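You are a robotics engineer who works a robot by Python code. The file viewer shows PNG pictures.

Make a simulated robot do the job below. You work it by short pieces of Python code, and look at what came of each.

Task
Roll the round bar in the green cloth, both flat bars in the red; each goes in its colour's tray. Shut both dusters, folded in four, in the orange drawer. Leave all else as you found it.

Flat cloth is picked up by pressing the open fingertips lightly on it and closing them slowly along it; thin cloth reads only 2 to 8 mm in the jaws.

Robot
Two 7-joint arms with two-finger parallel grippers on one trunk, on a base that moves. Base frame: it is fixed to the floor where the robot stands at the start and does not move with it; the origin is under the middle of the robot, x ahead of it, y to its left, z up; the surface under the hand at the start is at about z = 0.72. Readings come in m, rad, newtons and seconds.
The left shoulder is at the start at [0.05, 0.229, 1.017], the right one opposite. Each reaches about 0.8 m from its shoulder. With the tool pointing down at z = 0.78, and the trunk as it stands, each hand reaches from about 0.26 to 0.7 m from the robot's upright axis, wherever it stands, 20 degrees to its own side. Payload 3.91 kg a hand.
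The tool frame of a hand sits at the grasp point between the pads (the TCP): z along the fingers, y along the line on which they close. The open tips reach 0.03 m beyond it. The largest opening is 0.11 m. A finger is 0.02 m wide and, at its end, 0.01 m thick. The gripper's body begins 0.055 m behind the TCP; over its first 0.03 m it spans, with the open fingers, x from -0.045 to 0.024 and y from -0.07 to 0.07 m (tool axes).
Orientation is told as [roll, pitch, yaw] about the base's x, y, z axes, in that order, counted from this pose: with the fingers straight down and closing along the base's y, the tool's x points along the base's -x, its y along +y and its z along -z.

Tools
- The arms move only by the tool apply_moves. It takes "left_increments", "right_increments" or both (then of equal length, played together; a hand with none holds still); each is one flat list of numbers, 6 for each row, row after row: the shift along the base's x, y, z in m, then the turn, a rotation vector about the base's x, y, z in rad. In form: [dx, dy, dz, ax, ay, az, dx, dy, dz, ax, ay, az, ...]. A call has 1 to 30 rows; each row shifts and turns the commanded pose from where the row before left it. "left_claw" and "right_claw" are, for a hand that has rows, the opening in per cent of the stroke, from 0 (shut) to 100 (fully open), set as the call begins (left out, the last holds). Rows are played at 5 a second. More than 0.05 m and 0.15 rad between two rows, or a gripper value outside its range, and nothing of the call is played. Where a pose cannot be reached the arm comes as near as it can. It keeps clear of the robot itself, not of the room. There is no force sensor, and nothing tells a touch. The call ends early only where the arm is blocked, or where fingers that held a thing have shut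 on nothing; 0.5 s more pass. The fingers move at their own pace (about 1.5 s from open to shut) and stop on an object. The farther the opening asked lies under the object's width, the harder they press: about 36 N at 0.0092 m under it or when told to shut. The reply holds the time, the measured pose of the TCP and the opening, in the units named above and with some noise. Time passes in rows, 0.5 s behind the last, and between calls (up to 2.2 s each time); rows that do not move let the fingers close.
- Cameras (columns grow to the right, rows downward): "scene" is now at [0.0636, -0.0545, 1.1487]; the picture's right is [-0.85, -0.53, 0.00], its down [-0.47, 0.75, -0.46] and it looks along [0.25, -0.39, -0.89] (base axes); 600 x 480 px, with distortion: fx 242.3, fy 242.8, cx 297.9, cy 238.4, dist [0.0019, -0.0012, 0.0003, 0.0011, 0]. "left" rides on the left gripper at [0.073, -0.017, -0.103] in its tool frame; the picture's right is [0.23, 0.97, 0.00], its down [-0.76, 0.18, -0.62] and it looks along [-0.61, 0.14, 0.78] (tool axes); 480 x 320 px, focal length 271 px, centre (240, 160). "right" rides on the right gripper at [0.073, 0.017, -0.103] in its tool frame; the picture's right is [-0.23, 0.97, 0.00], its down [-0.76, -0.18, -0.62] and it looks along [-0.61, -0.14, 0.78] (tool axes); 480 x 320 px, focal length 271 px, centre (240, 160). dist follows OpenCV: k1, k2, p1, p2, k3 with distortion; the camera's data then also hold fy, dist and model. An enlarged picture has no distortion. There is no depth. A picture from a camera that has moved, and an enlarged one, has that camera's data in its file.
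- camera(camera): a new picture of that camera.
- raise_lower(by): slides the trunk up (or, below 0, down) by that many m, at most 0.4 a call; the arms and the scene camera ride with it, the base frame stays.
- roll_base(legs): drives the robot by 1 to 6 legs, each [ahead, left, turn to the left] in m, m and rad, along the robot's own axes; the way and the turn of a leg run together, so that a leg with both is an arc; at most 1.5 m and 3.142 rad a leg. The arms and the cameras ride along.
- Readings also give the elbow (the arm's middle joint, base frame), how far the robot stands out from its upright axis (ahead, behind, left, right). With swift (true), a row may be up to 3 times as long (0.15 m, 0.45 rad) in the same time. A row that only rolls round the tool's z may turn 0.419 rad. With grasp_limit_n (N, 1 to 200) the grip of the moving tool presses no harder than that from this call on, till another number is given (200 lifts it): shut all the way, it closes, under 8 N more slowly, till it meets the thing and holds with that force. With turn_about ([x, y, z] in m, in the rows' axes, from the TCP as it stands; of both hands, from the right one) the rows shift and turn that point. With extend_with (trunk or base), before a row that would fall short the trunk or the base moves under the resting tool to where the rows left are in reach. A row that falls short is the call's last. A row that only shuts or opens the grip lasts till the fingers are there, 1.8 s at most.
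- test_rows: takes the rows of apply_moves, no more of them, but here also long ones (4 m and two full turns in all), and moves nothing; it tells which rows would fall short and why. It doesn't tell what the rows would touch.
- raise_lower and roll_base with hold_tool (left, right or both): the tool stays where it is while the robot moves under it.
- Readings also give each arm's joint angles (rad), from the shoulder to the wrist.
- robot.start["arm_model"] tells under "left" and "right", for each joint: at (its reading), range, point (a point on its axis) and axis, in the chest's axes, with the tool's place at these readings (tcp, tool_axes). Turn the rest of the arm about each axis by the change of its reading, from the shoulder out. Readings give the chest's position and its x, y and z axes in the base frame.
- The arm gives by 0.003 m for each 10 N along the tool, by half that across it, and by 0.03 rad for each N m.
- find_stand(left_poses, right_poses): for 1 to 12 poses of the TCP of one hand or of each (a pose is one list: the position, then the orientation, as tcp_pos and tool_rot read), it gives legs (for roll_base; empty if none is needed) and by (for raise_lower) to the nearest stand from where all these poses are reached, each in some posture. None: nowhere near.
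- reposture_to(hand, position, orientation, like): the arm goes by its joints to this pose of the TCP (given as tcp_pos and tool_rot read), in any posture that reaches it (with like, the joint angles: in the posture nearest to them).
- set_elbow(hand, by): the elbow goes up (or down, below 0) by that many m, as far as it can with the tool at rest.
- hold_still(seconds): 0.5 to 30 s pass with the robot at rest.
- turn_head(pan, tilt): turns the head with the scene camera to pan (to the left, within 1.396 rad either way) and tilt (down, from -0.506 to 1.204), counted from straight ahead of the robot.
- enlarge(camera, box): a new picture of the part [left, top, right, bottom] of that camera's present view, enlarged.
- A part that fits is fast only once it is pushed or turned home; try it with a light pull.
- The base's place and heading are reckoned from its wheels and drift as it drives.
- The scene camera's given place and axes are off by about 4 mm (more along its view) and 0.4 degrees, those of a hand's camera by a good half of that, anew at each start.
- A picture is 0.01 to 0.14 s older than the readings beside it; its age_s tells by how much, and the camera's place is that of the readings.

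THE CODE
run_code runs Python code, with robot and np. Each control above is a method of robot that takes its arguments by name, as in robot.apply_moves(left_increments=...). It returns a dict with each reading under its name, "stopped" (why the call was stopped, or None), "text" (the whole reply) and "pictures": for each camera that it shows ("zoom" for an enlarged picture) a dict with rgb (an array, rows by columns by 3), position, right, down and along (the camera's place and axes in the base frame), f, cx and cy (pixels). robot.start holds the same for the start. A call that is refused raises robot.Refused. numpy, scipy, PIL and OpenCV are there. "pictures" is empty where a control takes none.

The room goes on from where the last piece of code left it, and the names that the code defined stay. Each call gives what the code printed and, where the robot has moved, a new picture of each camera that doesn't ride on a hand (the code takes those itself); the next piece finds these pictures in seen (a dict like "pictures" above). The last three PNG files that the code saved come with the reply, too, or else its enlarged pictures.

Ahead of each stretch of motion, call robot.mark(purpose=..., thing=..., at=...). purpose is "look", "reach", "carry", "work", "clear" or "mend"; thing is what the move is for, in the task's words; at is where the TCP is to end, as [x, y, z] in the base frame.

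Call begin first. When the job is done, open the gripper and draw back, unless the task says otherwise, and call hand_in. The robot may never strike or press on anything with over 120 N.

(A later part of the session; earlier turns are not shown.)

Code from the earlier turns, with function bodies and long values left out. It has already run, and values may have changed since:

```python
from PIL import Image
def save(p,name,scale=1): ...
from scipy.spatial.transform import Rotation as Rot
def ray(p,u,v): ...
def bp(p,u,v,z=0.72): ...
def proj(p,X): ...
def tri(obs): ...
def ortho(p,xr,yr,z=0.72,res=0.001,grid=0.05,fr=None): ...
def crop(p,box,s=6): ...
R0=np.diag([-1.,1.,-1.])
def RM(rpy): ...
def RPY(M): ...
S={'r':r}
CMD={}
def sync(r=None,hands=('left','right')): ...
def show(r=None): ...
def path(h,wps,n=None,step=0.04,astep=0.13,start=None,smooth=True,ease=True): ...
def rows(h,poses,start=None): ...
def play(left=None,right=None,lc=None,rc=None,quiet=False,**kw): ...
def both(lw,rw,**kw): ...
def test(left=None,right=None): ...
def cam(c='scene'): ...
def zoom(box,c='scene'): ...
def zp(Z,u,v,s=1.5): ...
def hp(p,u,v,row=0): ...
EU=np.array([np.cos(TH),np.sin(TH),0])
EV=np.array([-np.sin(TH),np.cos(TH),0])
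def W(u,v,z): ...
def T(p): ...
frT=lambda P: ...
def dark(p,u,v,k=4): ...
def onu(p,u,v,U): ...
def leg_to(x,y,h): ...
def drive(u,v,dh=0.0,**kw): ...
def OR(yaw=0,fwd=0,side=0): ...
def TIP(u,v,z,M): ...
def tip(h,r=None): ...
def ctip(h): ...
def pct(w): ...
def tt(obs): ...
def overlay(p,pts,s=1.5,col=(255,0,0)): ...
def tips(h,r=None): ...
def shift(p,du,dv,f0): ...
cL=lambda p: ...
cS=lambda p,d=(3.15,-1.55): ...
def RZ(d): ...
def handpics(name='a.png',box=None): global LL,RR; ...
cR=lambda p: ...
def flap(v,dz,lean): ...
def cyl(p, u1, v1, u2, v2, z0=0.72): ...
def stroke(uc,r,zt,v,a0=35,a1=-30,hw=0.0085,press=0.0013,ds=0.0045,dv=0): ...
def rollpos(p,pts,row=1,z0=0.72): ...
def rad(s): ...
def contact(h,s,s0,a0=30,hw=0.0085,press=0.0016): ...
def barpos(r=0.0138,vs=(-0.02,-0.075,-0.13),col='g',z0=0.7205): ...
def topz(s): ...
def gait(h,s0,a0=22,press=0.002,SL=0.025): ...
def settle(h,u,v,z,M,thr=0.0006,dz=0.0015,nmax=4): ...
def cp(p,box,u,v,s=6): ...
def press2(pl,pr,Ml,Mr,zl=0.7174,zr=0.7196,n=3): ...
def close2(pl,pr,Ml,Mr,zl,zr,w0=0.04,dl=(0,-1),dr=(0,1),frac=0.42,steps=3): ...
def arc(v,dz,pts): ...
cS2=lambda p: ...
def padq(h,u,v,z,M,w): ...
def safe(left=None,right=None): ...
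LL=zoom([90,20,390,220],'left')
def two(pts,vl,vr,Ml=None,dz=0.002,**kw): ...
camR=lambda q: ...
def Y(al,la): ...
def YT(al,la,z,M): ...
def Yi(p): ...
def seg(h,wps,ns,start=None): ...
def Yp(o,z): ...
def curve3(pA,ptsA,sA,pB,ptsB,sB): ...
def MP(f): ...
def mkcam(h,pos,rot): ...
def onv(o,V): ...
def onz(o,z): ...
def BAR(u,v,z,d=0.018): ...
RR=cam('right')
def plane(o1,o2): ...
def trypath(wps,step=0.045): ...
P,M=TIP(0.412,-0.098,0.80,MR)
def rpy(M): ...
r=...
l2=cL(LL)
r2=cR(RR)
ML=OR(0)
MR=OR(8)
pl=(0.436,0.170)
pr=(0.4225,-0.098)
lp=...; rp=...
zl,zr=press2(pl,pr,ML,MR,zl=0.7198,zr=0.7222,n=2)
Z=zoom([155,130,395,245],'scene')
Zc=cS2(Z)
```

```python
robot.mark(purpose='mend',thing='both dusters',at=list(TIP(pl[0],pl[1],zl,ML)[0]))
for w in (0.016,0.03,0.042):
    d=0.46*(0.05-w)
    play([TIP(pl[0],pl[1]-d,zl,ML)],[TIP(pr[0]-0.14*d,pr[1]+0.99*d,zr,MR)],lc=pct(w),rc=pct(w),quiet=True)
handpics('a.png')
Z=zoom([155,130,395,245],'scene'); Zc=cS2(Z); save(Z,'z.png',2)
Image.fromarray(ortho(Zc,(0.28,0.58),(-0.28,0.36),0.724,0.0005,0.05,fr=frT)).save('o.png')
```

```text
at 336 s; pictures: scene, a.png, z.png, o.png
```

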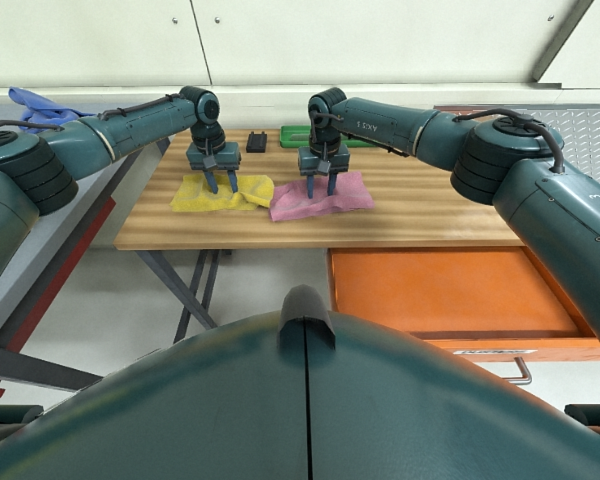

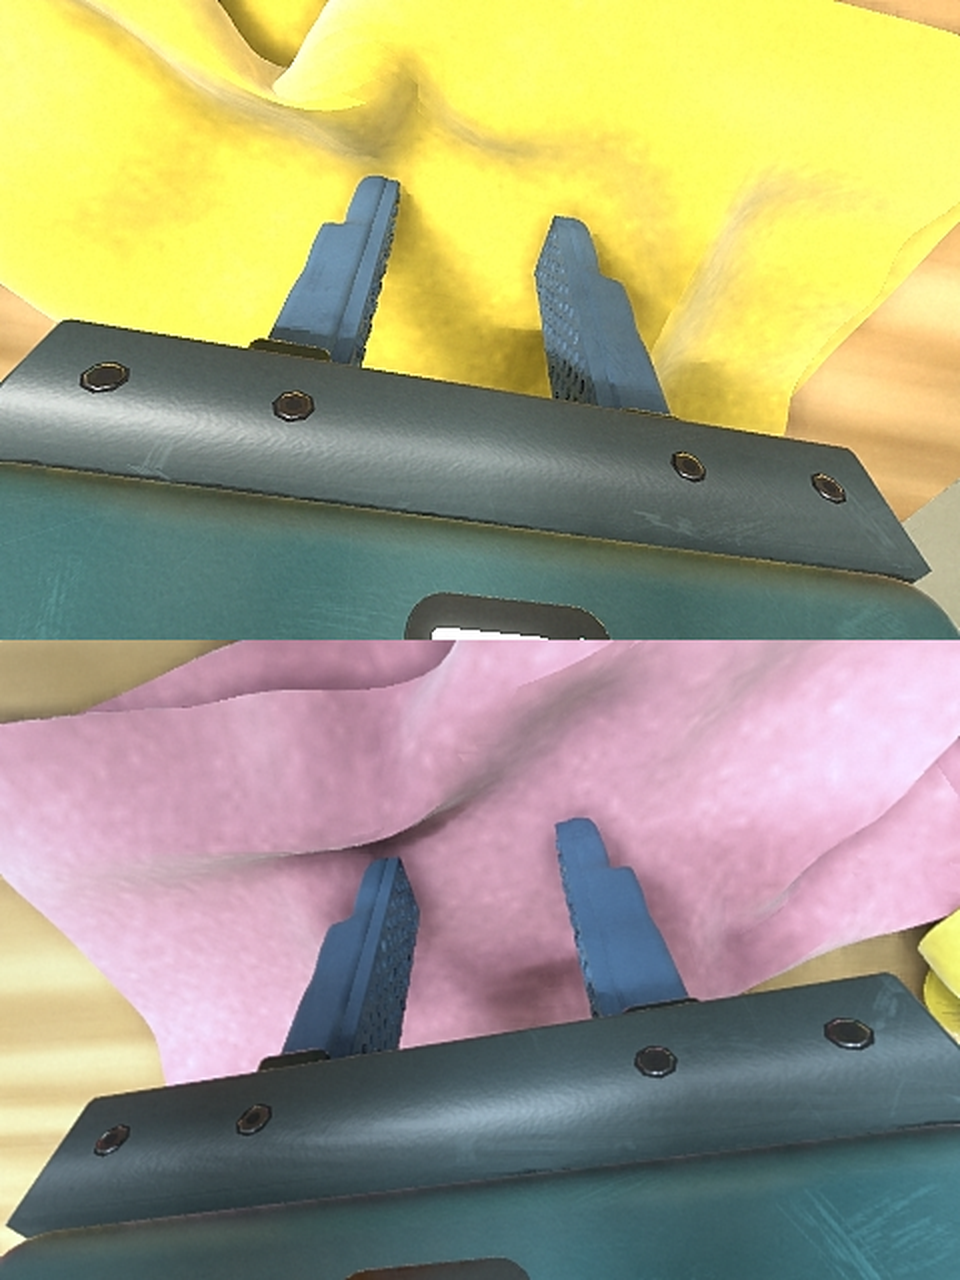

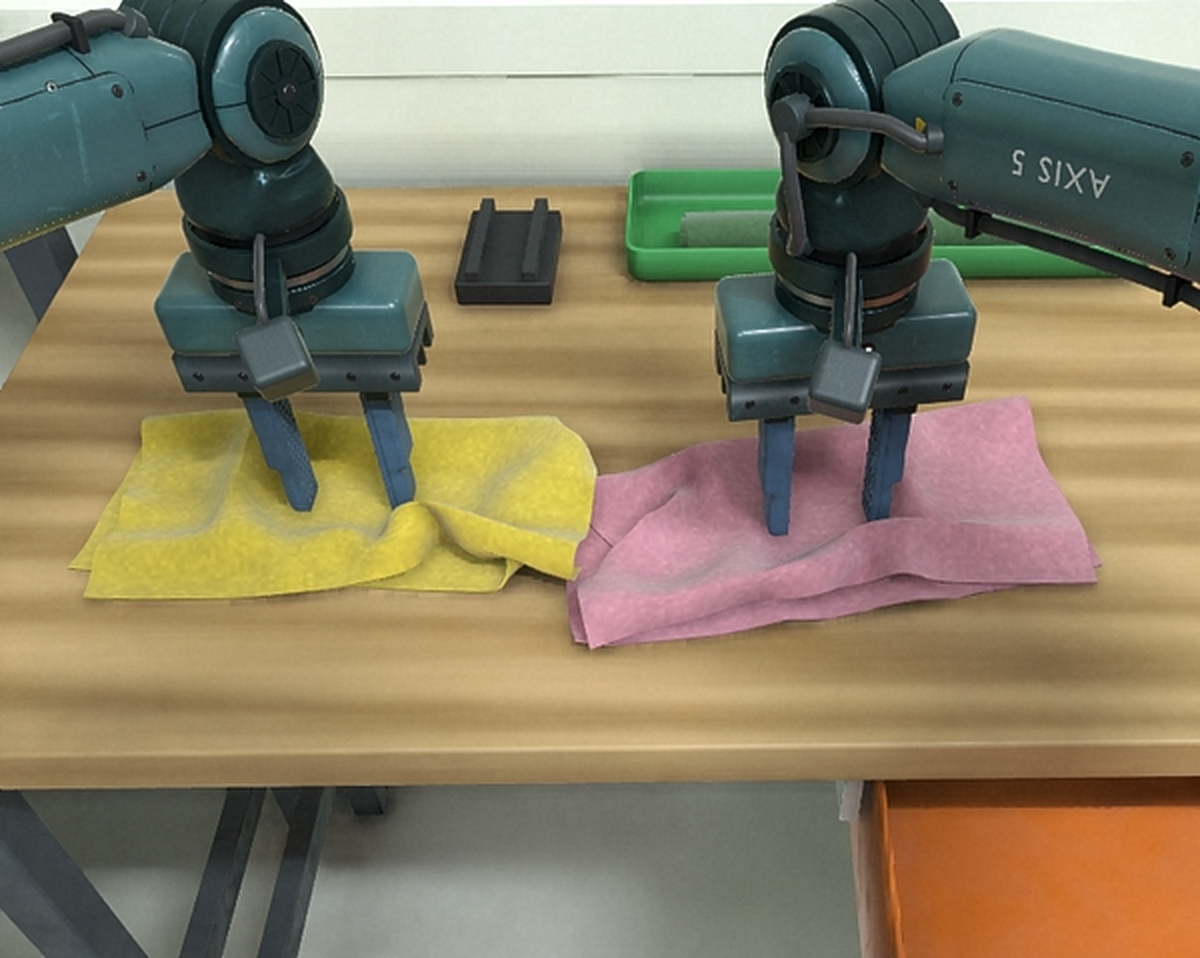

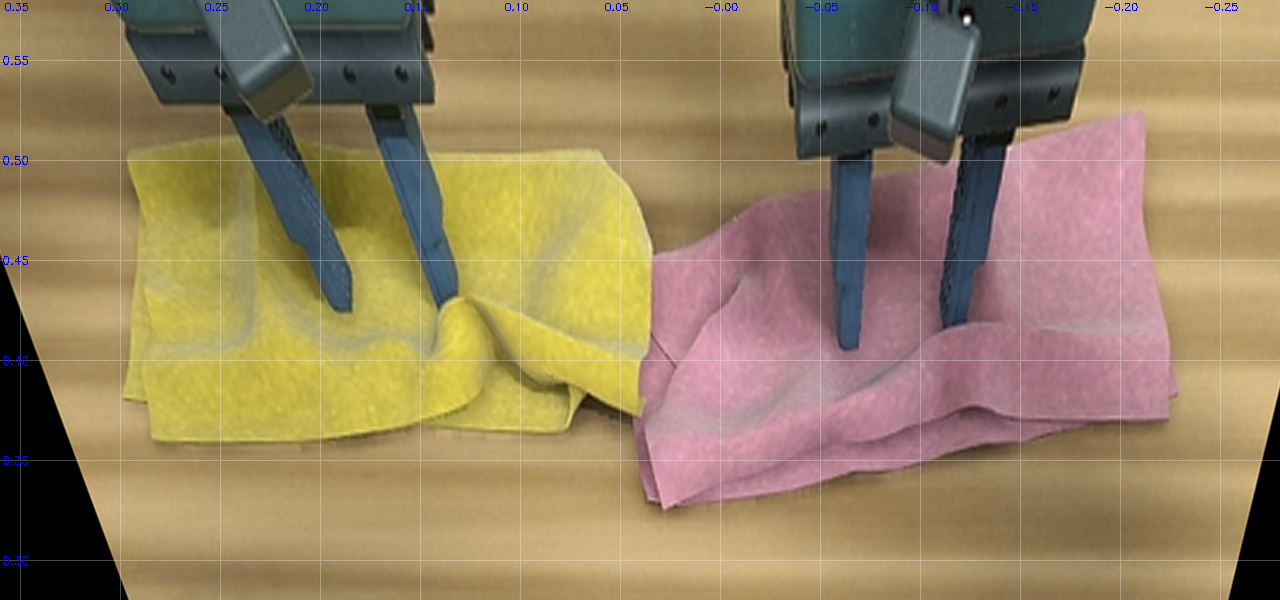

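```python
def TILT(yaw,s):  # s>0: fingers point to the hand's left
    return Rot.from_rotvec((np.cos(np.deg2rad(yaw))*EU+np.sin(np.deg2rad(yaw))*EV)*np.deg2rad(s)).as_matrix()@OR(yaw)
ML=TILT(0,-4.5); MR=TILT(7,4.5)
lp,rp=both([TIP(0.436,0.17,0.745,OR(0)),TIP(0.436,0.235,0.762,ML),TIP(0.436,0.277,0.745,ML)],[TIP(0.423,-0.097,0.748,OR(8)),TIP(0.435,-0.16,0.765,MR),TIP(0.444,-0.201,0.748,MR)],step=0.03)
safe(lp,rp)
robot.mark(purpose='reach',thing='both dusters',at=list(TIP(0.436,0.277,0.722,ML)[0]))
play(lp,rp,lc=pct(0.045),rc=pct(0.045),quiet=True)
handpics('a.png')
Z=zoom([155,130,395,245],'scene'); Zc=cS2(Z)
Image.fromarray(ortho(Zc,(0.28,0.58),(-0.28,0.36),0.724,0.0005,0.05,fr=frT)).save('o.png')
```

```text
at 338 s; pictures: scene, a.png, o.png
```

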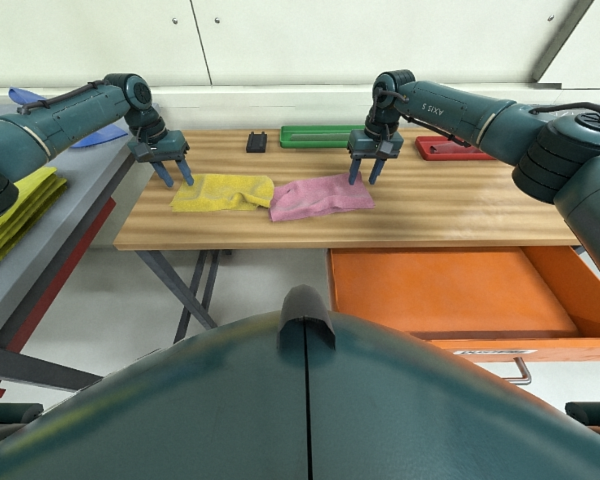

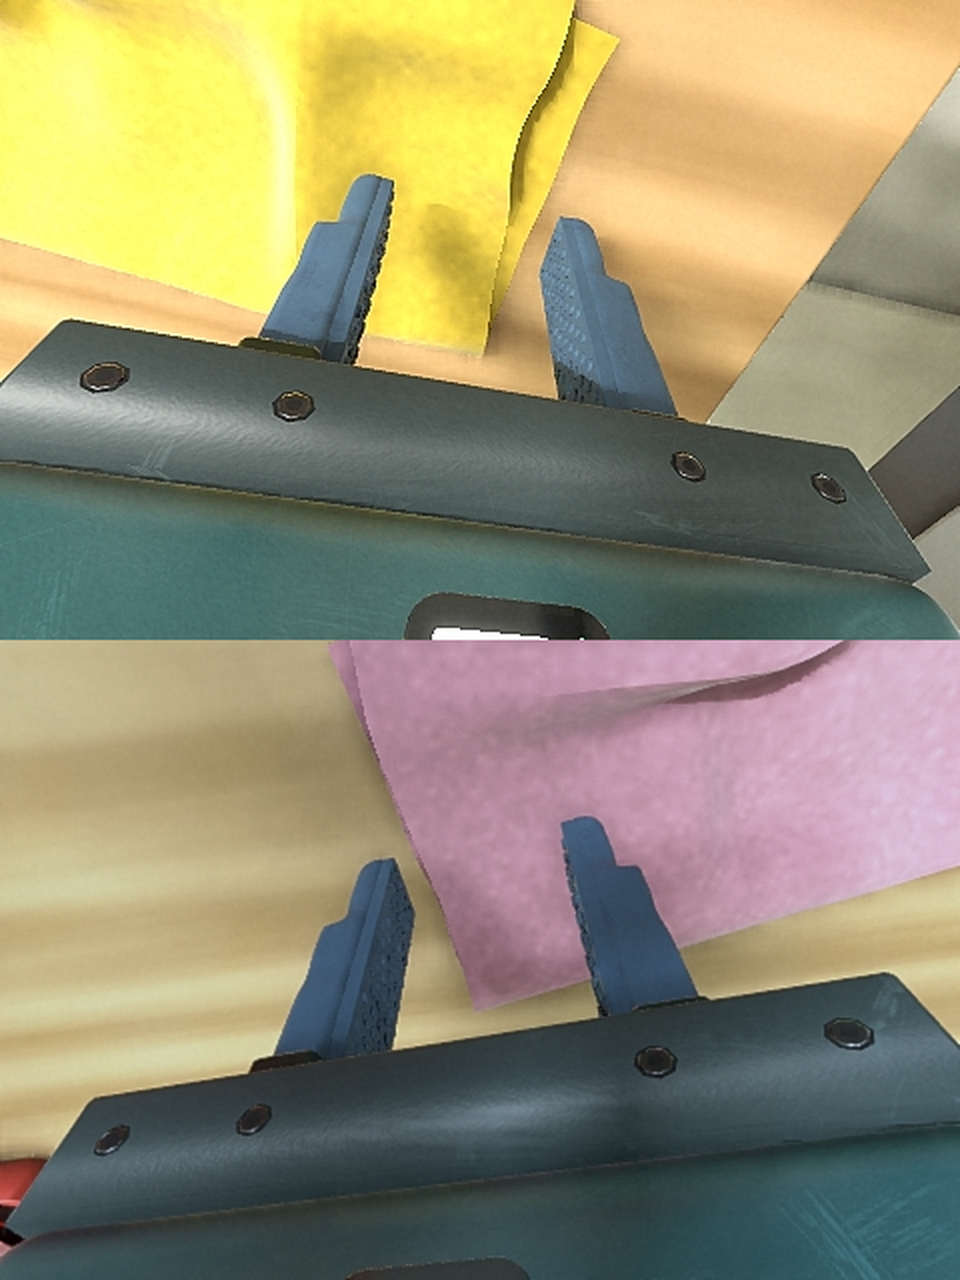

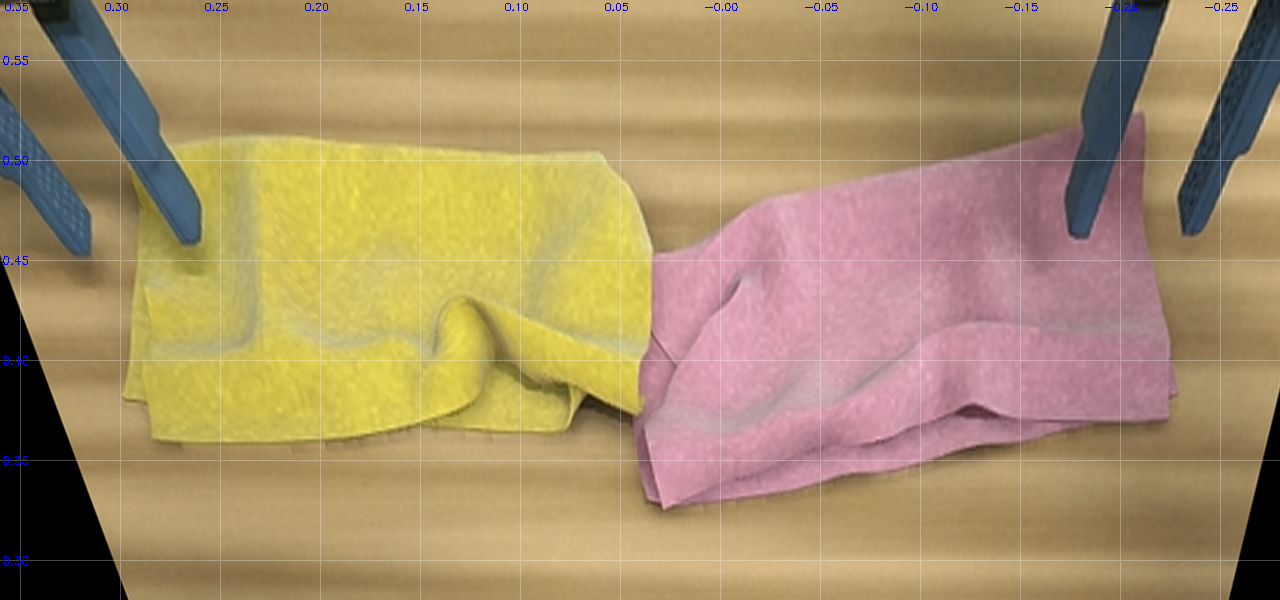

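```python
l2=cL(LL); r2=cR(RR)
for n,o,z in [('C',hp(l2,619,39),0.721),('bot',hp(l2,578,115),0.721),('bot',hp(l2,549,190),0.721),('bot',hp(l2,518,260),0.721),('top',hp(l2,511,220),0.723),('far',hp(l2,485,354),0.724),
              ('p',hp(r2,329,642,1),0.721),('p',hp(r2,378,765,1),0.722),('p',hp(r2,412,845,1),0.722),('p',hp(r2,445,915,1),0.722),('pfar',hp(r2,476,1010,1),0.727)]:
    print(n,T(bp(*o,z)).round(4))
print([T(x).round(4) for x in tips('left')][::2]); print([T(x).round(4) for x in tips('right')][::2])
ZL=zoom([170,50,350,170],'left'); save(ZL,'zl.png',1.6)
ZR=zoom([160,50,340,170],'right'); save(ZR,'zr.png',1.6)
```

```text
C [0.3848 0.3027 0.721 ]
bot [0.4056 0.2991 0.721 ]
bot [0.429  0.2982 0.721 ]
bot [0.4556 0.296  0.721 ]
top [0.4409 0.2895 0.723 ]
far [0.497 0.295 0.724]
p [ 0.3867 -0.233   0.721 ]
p [ 0.4183 -0.2278  0.722 ]
p [ 0.4444 -0.2229  0.722 ]
p [ 0.4721 -0.2167  0.722 ]
pfar [ 0.5142 -0.2112  0.727 ]
[array([0.446 , 0.255 , 0.7465]), array([0.426 , 0.255 , 0.7465]), array([0.446 , 0.2997, 0.7429]), array([0.426 , 0.2998, 0.7429])]
[array([ 0.4559, -0.2223,  0.7461]), array([ 0.4361, -0.2247,  0.7461]), array([ 0.4505, -0.1779,  0.7497]), array([ 0.4307, -0.1803,  0.7497])]
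at 338 s; pictures: zl.png, zr.png
```

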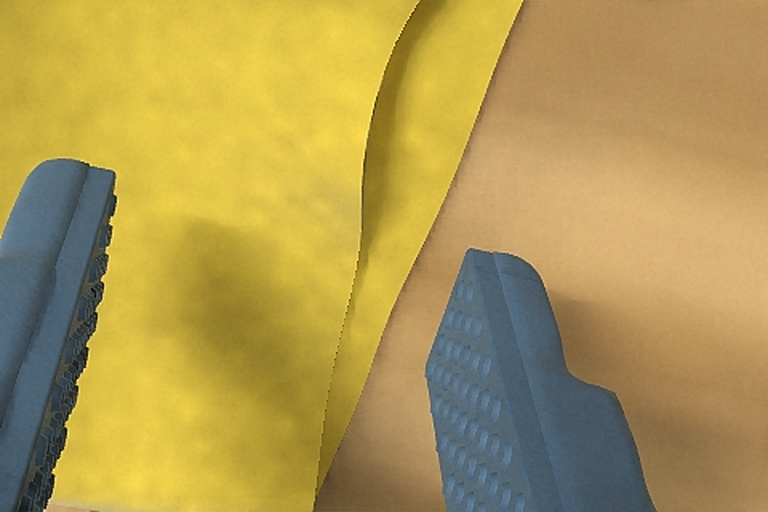

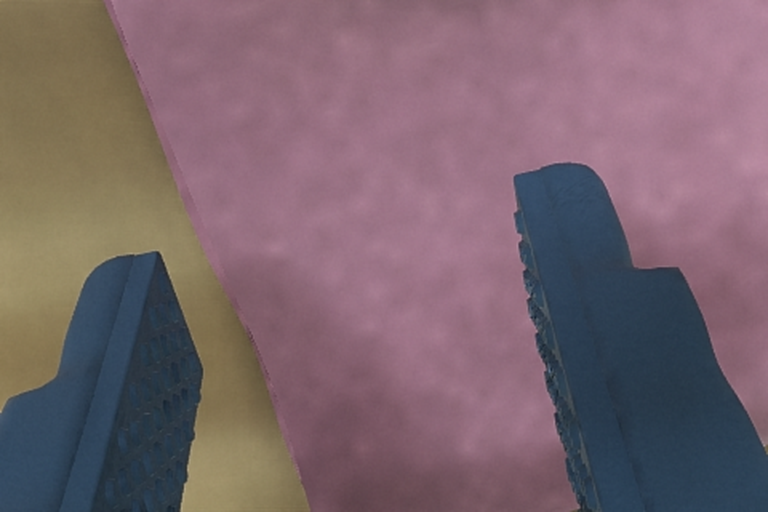

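```python
def ENDP(inner,yaw,sg,w,tilt,zo):
    # inner: (u,v) of inner finger face; sg=+1: outer finger lies to the left
    b=np.array([-np.sin(np.deg2rad(yaw)),np.cos(np.deg2rad(yaw))])*sg
    c=np.array(inner)+b*(w/2); z=zo+(w/2+0.003)*np.sin(np.deg2rad(tilt))
    return TIP(c[0],c[1],z,TILT(yaw,-sg*tilt))
il=(0.434,0.247); ir=(0.4382,-0.1813)
zlo,zro=0.7170,0.7188
lp=path('left',[ENDP(il,-3,1,0.045,2.5,zlo)],n=4); rp=path('right',[ENDP(ir,10,-1,0.045,4.5,zro)],n=4)
safe(lp,rp); play(lp,rp,quiet=True)
for k in range(3):
    el=tip('left')[2]-ctip('left')[2]; er=tip('right')[2]-ctip('right')[2]; print(zlo,round(el*1e3,1),zro,round(er*1e3,1))
    if el>0.0007 and er>0.0007: break
    if el<=0.0007: zlo-=0.0012
    if er<=0.0007: zro-=0.0012
    play([ENDP(il,-3,1,0.045,2.5,zlo)],[ENDP(ir,10,-1,0.045,4.5,zro)],quiet=True)
for w,tl,tr in ((0.033,2.5,5),(0.021,3.5,6.5)):
    play([ENDP(il,-3,1,w,tl,zlo)],[ENDP(ir,10,-1,w,tr,zro)],lc=pct(w),rc=pct(w),quiet=True)
ZL=zoom([150,10,360,150],'left'); save(ZL,'zl.png',2)
ZR=zoom([140,10,350,150],'right'); save(ZR,'zr.png',2)
Z=zoom([155,130,395,245],'scene'); Zc=cS2(Z); save(Z,'z.png',2)
```

```text
0.717 2.1 0.7188 2.5
at 340 s; pictures: scene, zl.png, zr.png, z.png
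```

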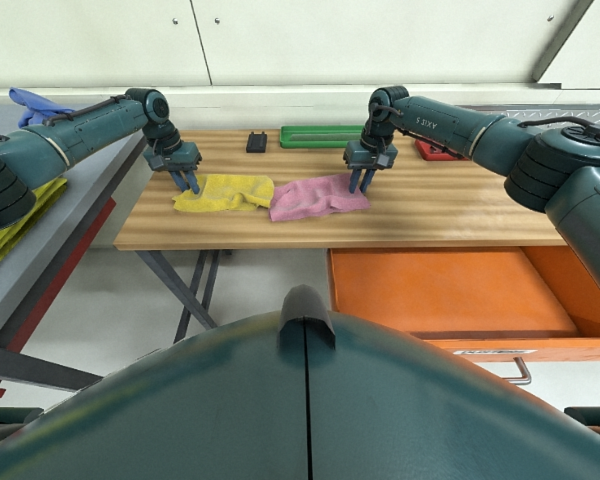

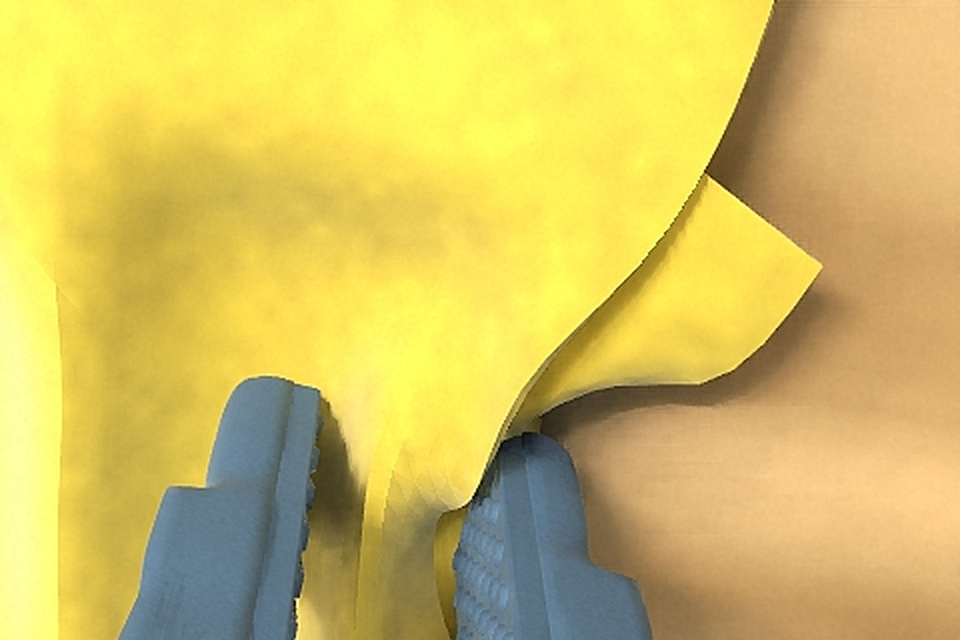

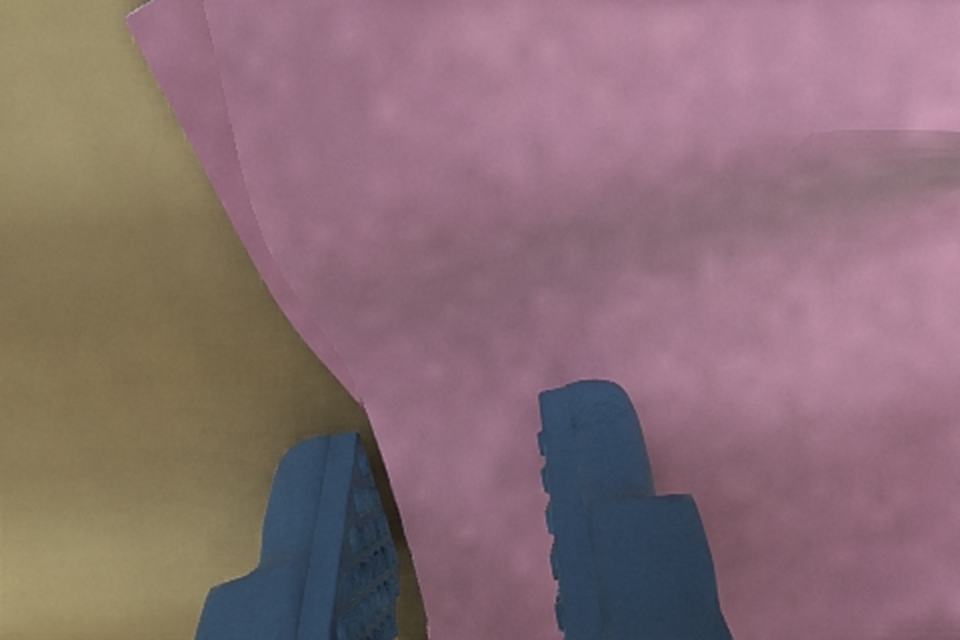

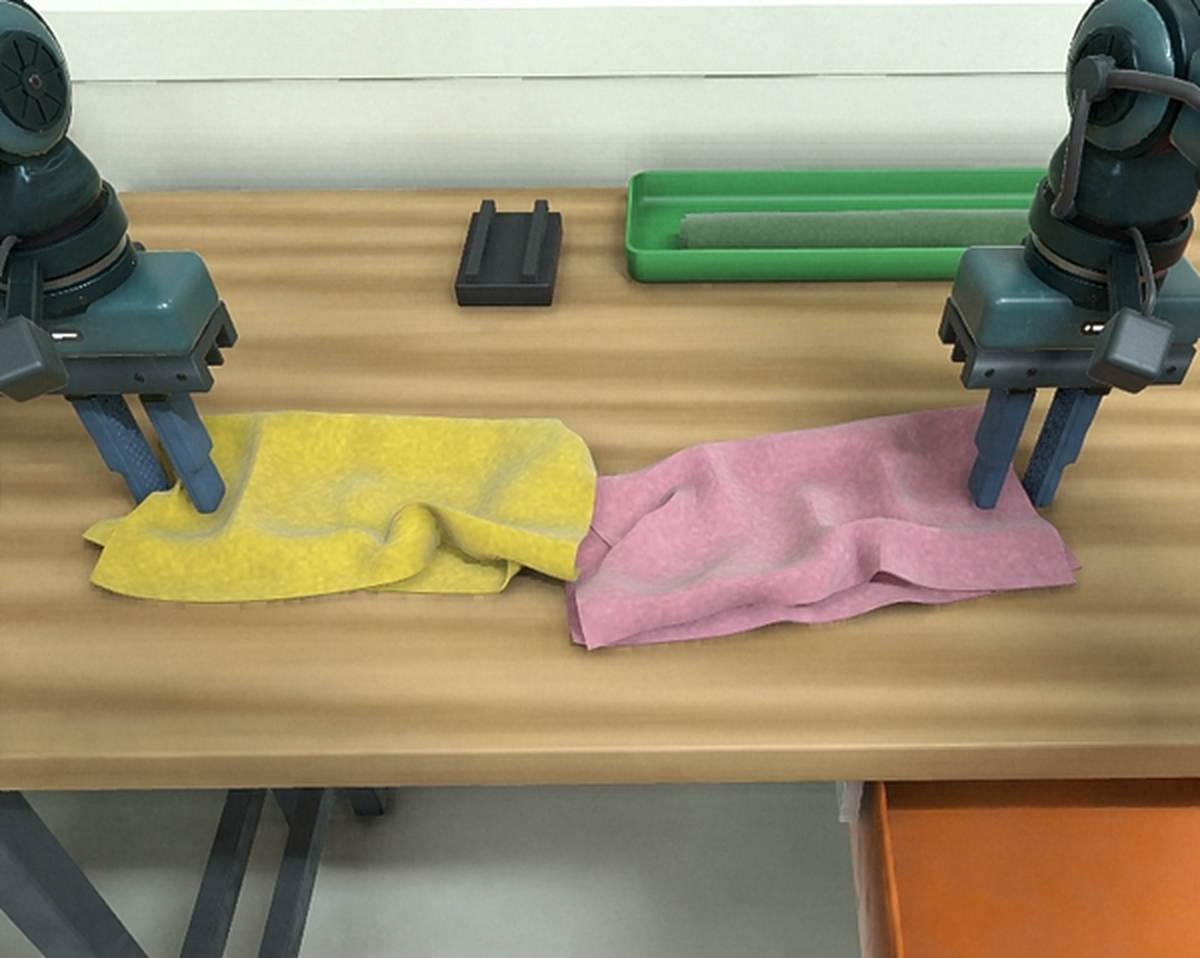

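```python
b=np.array([-np.sin(np.deg2rad(10)),np.cos(np.deg2rad(10))])
ir2=tuple(np.array(ir)+b*0.024)
zlo=0.7176
play([ENDP(il,-3,1,0.010,4,zlo)]*2,[ENDP(ir2,10,-1,0.045,6.5,zro+0.0015)]*2,lc=pct(0.010),rc=pct(0.045),quiet=True)
play([ENDP(il,-3,1,0.003,4,zlo+0.001)]*2,path('right',[ENDP(ir2,10,-1,0.045,2.0,zro+0.0005)],n=2),lc=0,quiet=True)
print('L',S['r']['left_gripper_width'],'err R',(tip('right')[2]-ctip('right')[2])*1e3)
for w,tr in ((0.034,2.3),(0.022,3.2)):
    play(None,[ENDP(ir2,10,-1,w,tr,zro+0.0005)],rc=pct(w),quiet=True)
print('L',S['r']['left_gripper_width'],'err R',(tip('right')[2]-ctip('right')[2])*1e3)
ZL=zoom([150,10,360,150],'left'); save(ZL,'zl.png',2)
ZR=zoom([140,10,350,150],'right'); save(ZR,'zr.png',2)
Z=zoom([155,130,395,245],'scene'); Zc=cS2(Z); save(Z,'z.png',2)
```

```text
L 0.003 err R 1.7295007346569413
L 0.003 err R 1.965586544185327
at 343 s; pictures: scene, zl.png, zr.png, z.png
```

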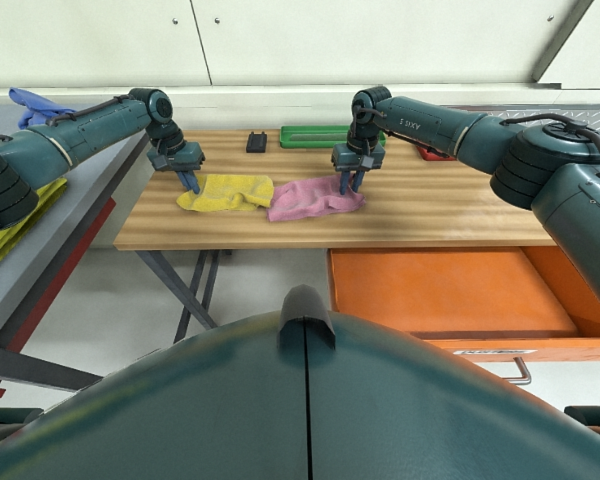

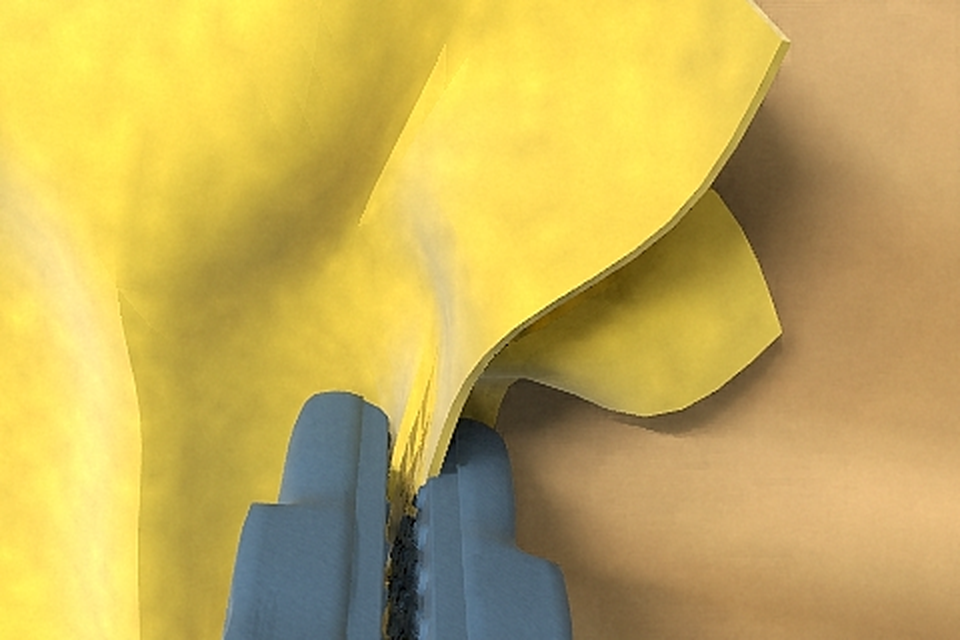

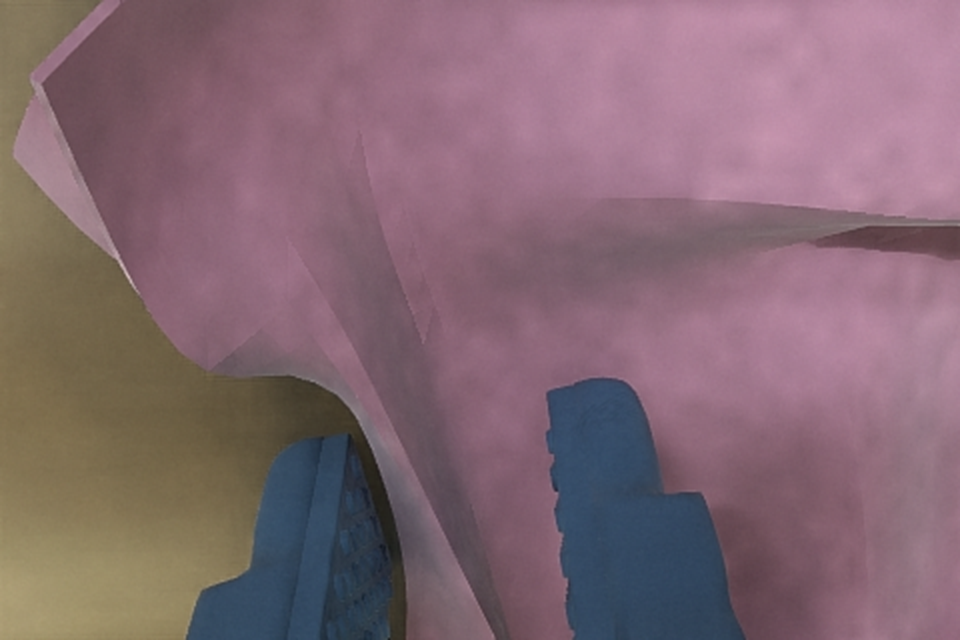

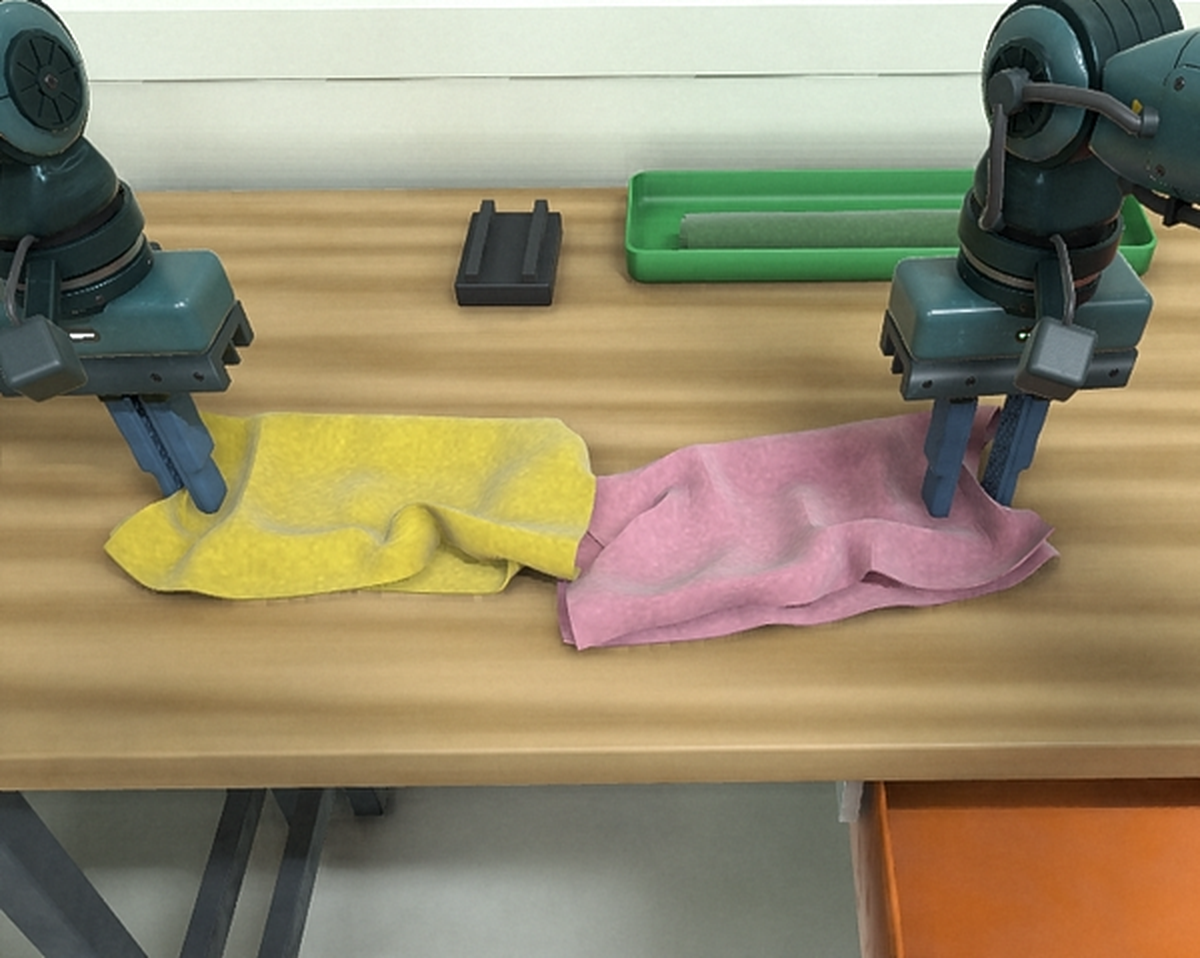

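```python
play(None,[ENDP(ir2,10,-1,0.011,4.5,zro+0.0005)],rc=pct(0.011),quiet=True)
play(None,[ENDP(ir2,10,-1,0.003,4.5,zro+0.001)]*2,rc=0,quiet=True)
print(S['r']['left_gripper_width'],S['r']['right_gripper_width'])
robot.mark(purpose='work',thing='both dusters',at=list(TIP(0.434,0.245,0.76,ML)[0]))
lp,rp=both([TIP(0.434,0.249,0.735,TILT(-3,-4)),TIP(0.434,0.243,0.755,TILT(-3,-4))],[TIP(0.435,-0.163,0.737,TILT(10,4)),TIP(0.437,-0.174,0.757,TILT(10,4))],step=0.012)
safe(lp,rp); play(lp,rp,quiet=True)
print(S['r']['left_gripper_width'],S['r']['right_gripper_width'])
handpics('a.png')
Z=zoom([155,130,395,245],'scene'); Zc=cS2(Z); save(Z,'z.png',2)
```

```text
0.003 0.0063
0.003 0.0053
at 346 s; pictures: scene, a.png, z.png
```

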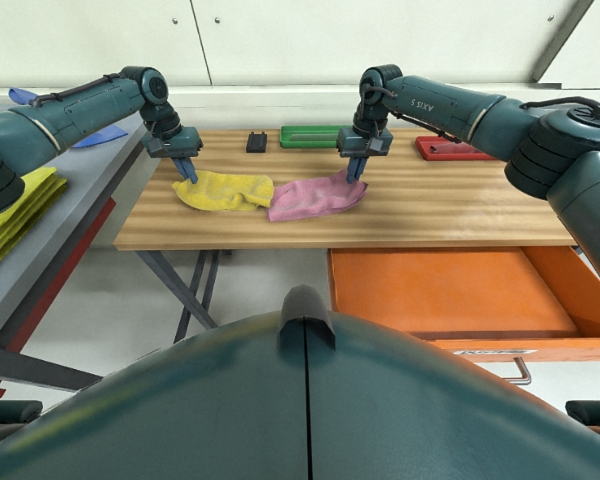

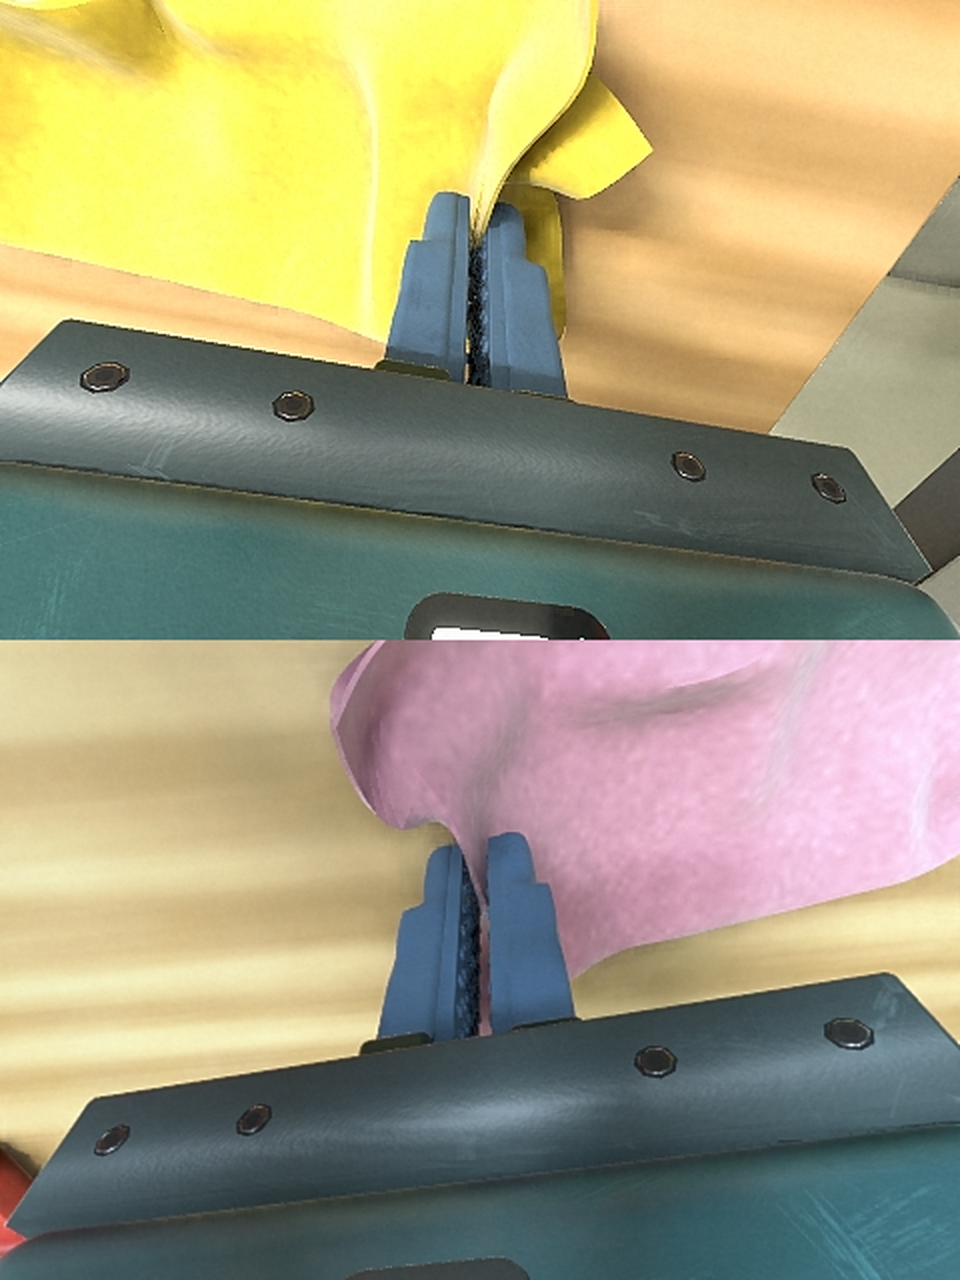

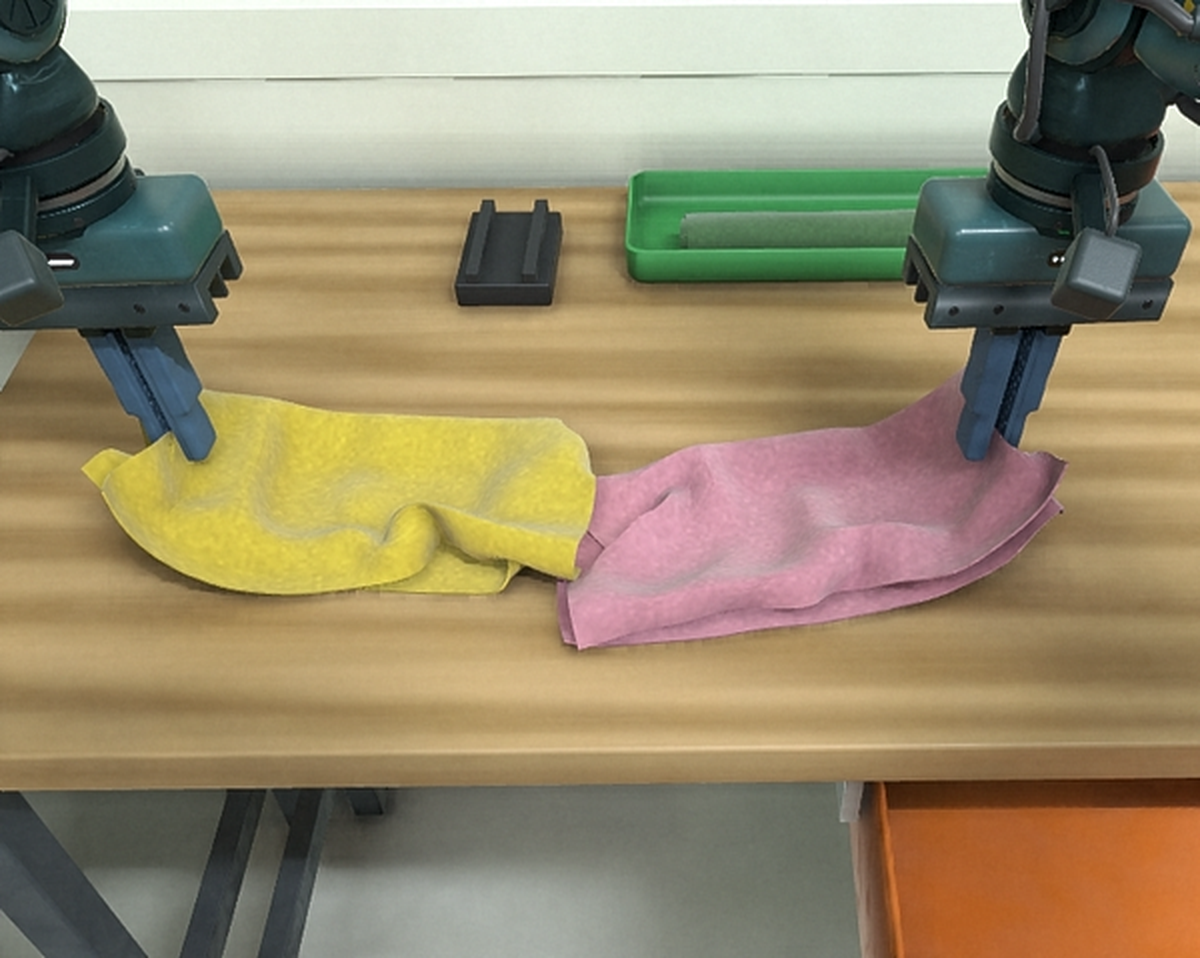

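```python
ZL=zoom([190,20,370,190],'left'); save(ZL,'zl.png',2)
Z2=zoom([163,160,223,215],'scene'); save(Z2,'z2.png',1.6)
l2=cL(LL)
print('C',tt([hp(l2,653,150),zp(Zc,82,470,2)]), 'tip',tip('left'))
```

```text
C (array([0.3965, 0.2757, 0.7753]), array([0.3, 0.3])) tip [0.43364666 0.24236382 0.75556939]
at 346 s; pictures: zl.png, z2.png
```

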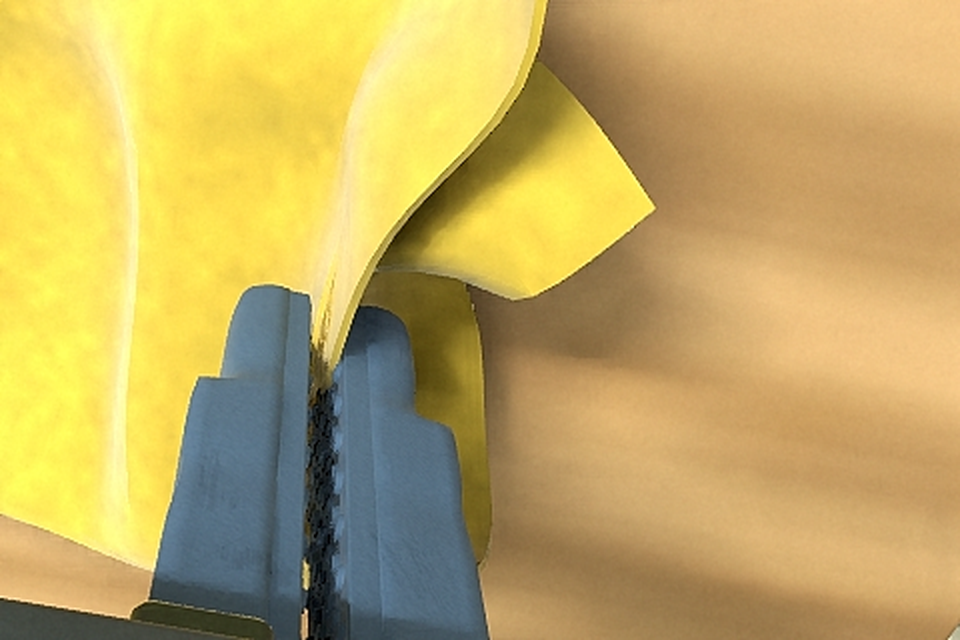

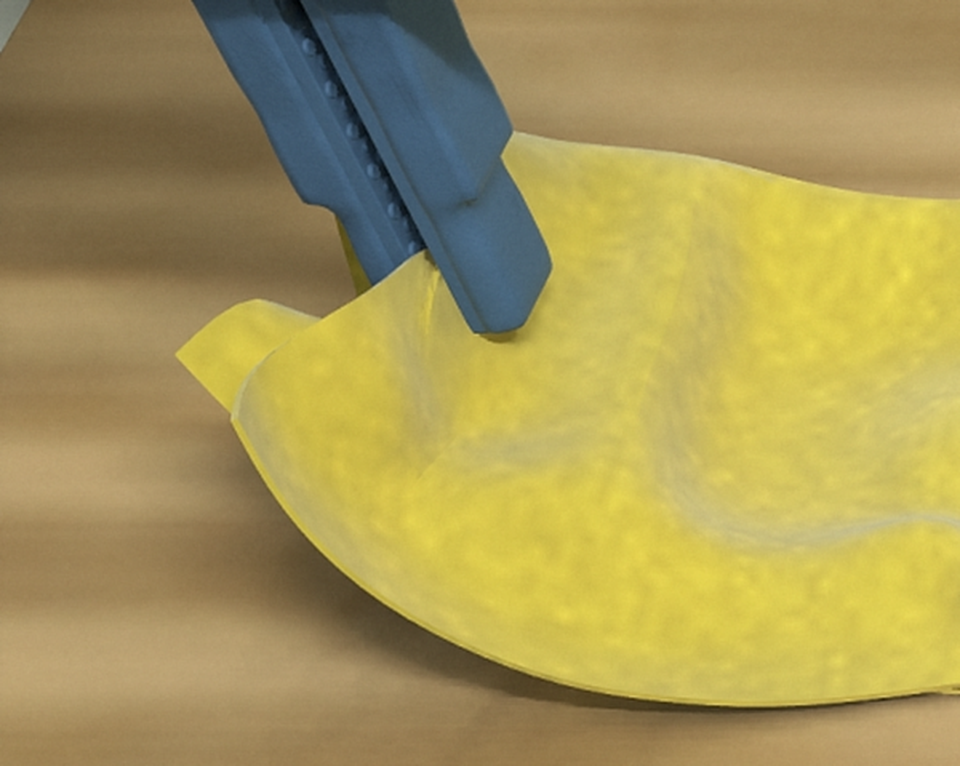

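```python
def HM(yaw,side,fwd):
    y=np.deg2rad(yaw); a=np.cos(y)*EU+np.sin(y)*EV; bb=-np.sin(y)*EU+np.cos(y)*EV
    return Rot.from_rotvec(-bb*np.deg2rad(fwd)).as_matrix()@Rot.from_rotvec(a*np.deg2rad(side)).as_matrix()@OR(yaw)
pa=np.array([np.cos(np.deg2rad(10.5)),np.sin(np.deg2rad(10.5))]); pb=np.array([-pa[1],pa[0]]); pm=np.array([0.39,0.047])+0.007*pa
def PK(s,h,side=0,fwd=0,da=0): p=pm-s*pb+da*pa; return TIP(p[0],p[1],0.7215+h,HM(10.5,side,fwd))
rw=[PK(0.19,0.062,2,0),PK(0.14,0.093,0,2),PK(0.10,0.057,-4,8),PK(0.07,0.028,-6,11),PK(0.056,0.016,-6,12)]
rp=seg('right',rw,[2,3,2,2,2])
ext=seg('right',[PK(0.05,0.008,-5,12),PK(0.03,0.008,0,14),PK(-0.015,0.012,6,16)],[1,2,2],start=rp[-1])
print(test(None,rp+ext))
safe(None,rp)
robot.mark(purpose='work',thing='pink duster',at=list(PK(0.05,0.008,-5,12)[0]))
play(None,rp)
handpics('a.png')
Z=zoom([215,130,375,245],'scene'); Zc=cS2(Z); save(Z,'z.png',1.8)
```

```text
every row is in reach
t 348.8 stopped None
left [0.4711 0.1614 0.7853] [-0.068  0.002 -0.235] w 0.003 elb [0.208 0.312 0.991] err [-0.3 -0.7  0.4] q [ 1.49  0.58 -1.54  0.94  1.59 -1.5   0.3 ]
right [ 0.3924 -0.0776  0.7665] [-0.103 -0.21   0.002] w 0.005 elb [ 0.141 -0.266  0.995] err [-0.5 -0.1 -0.2] q [ 1.52 -0.03 -1.72  0.99 -1.76  1.36 -2.25]
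base [-0.1787, -0.0064, -0.181] chest [-0.1762, -0.0055, 1.0125]
at 349 s; pictures: scene, a.png, z.png
```

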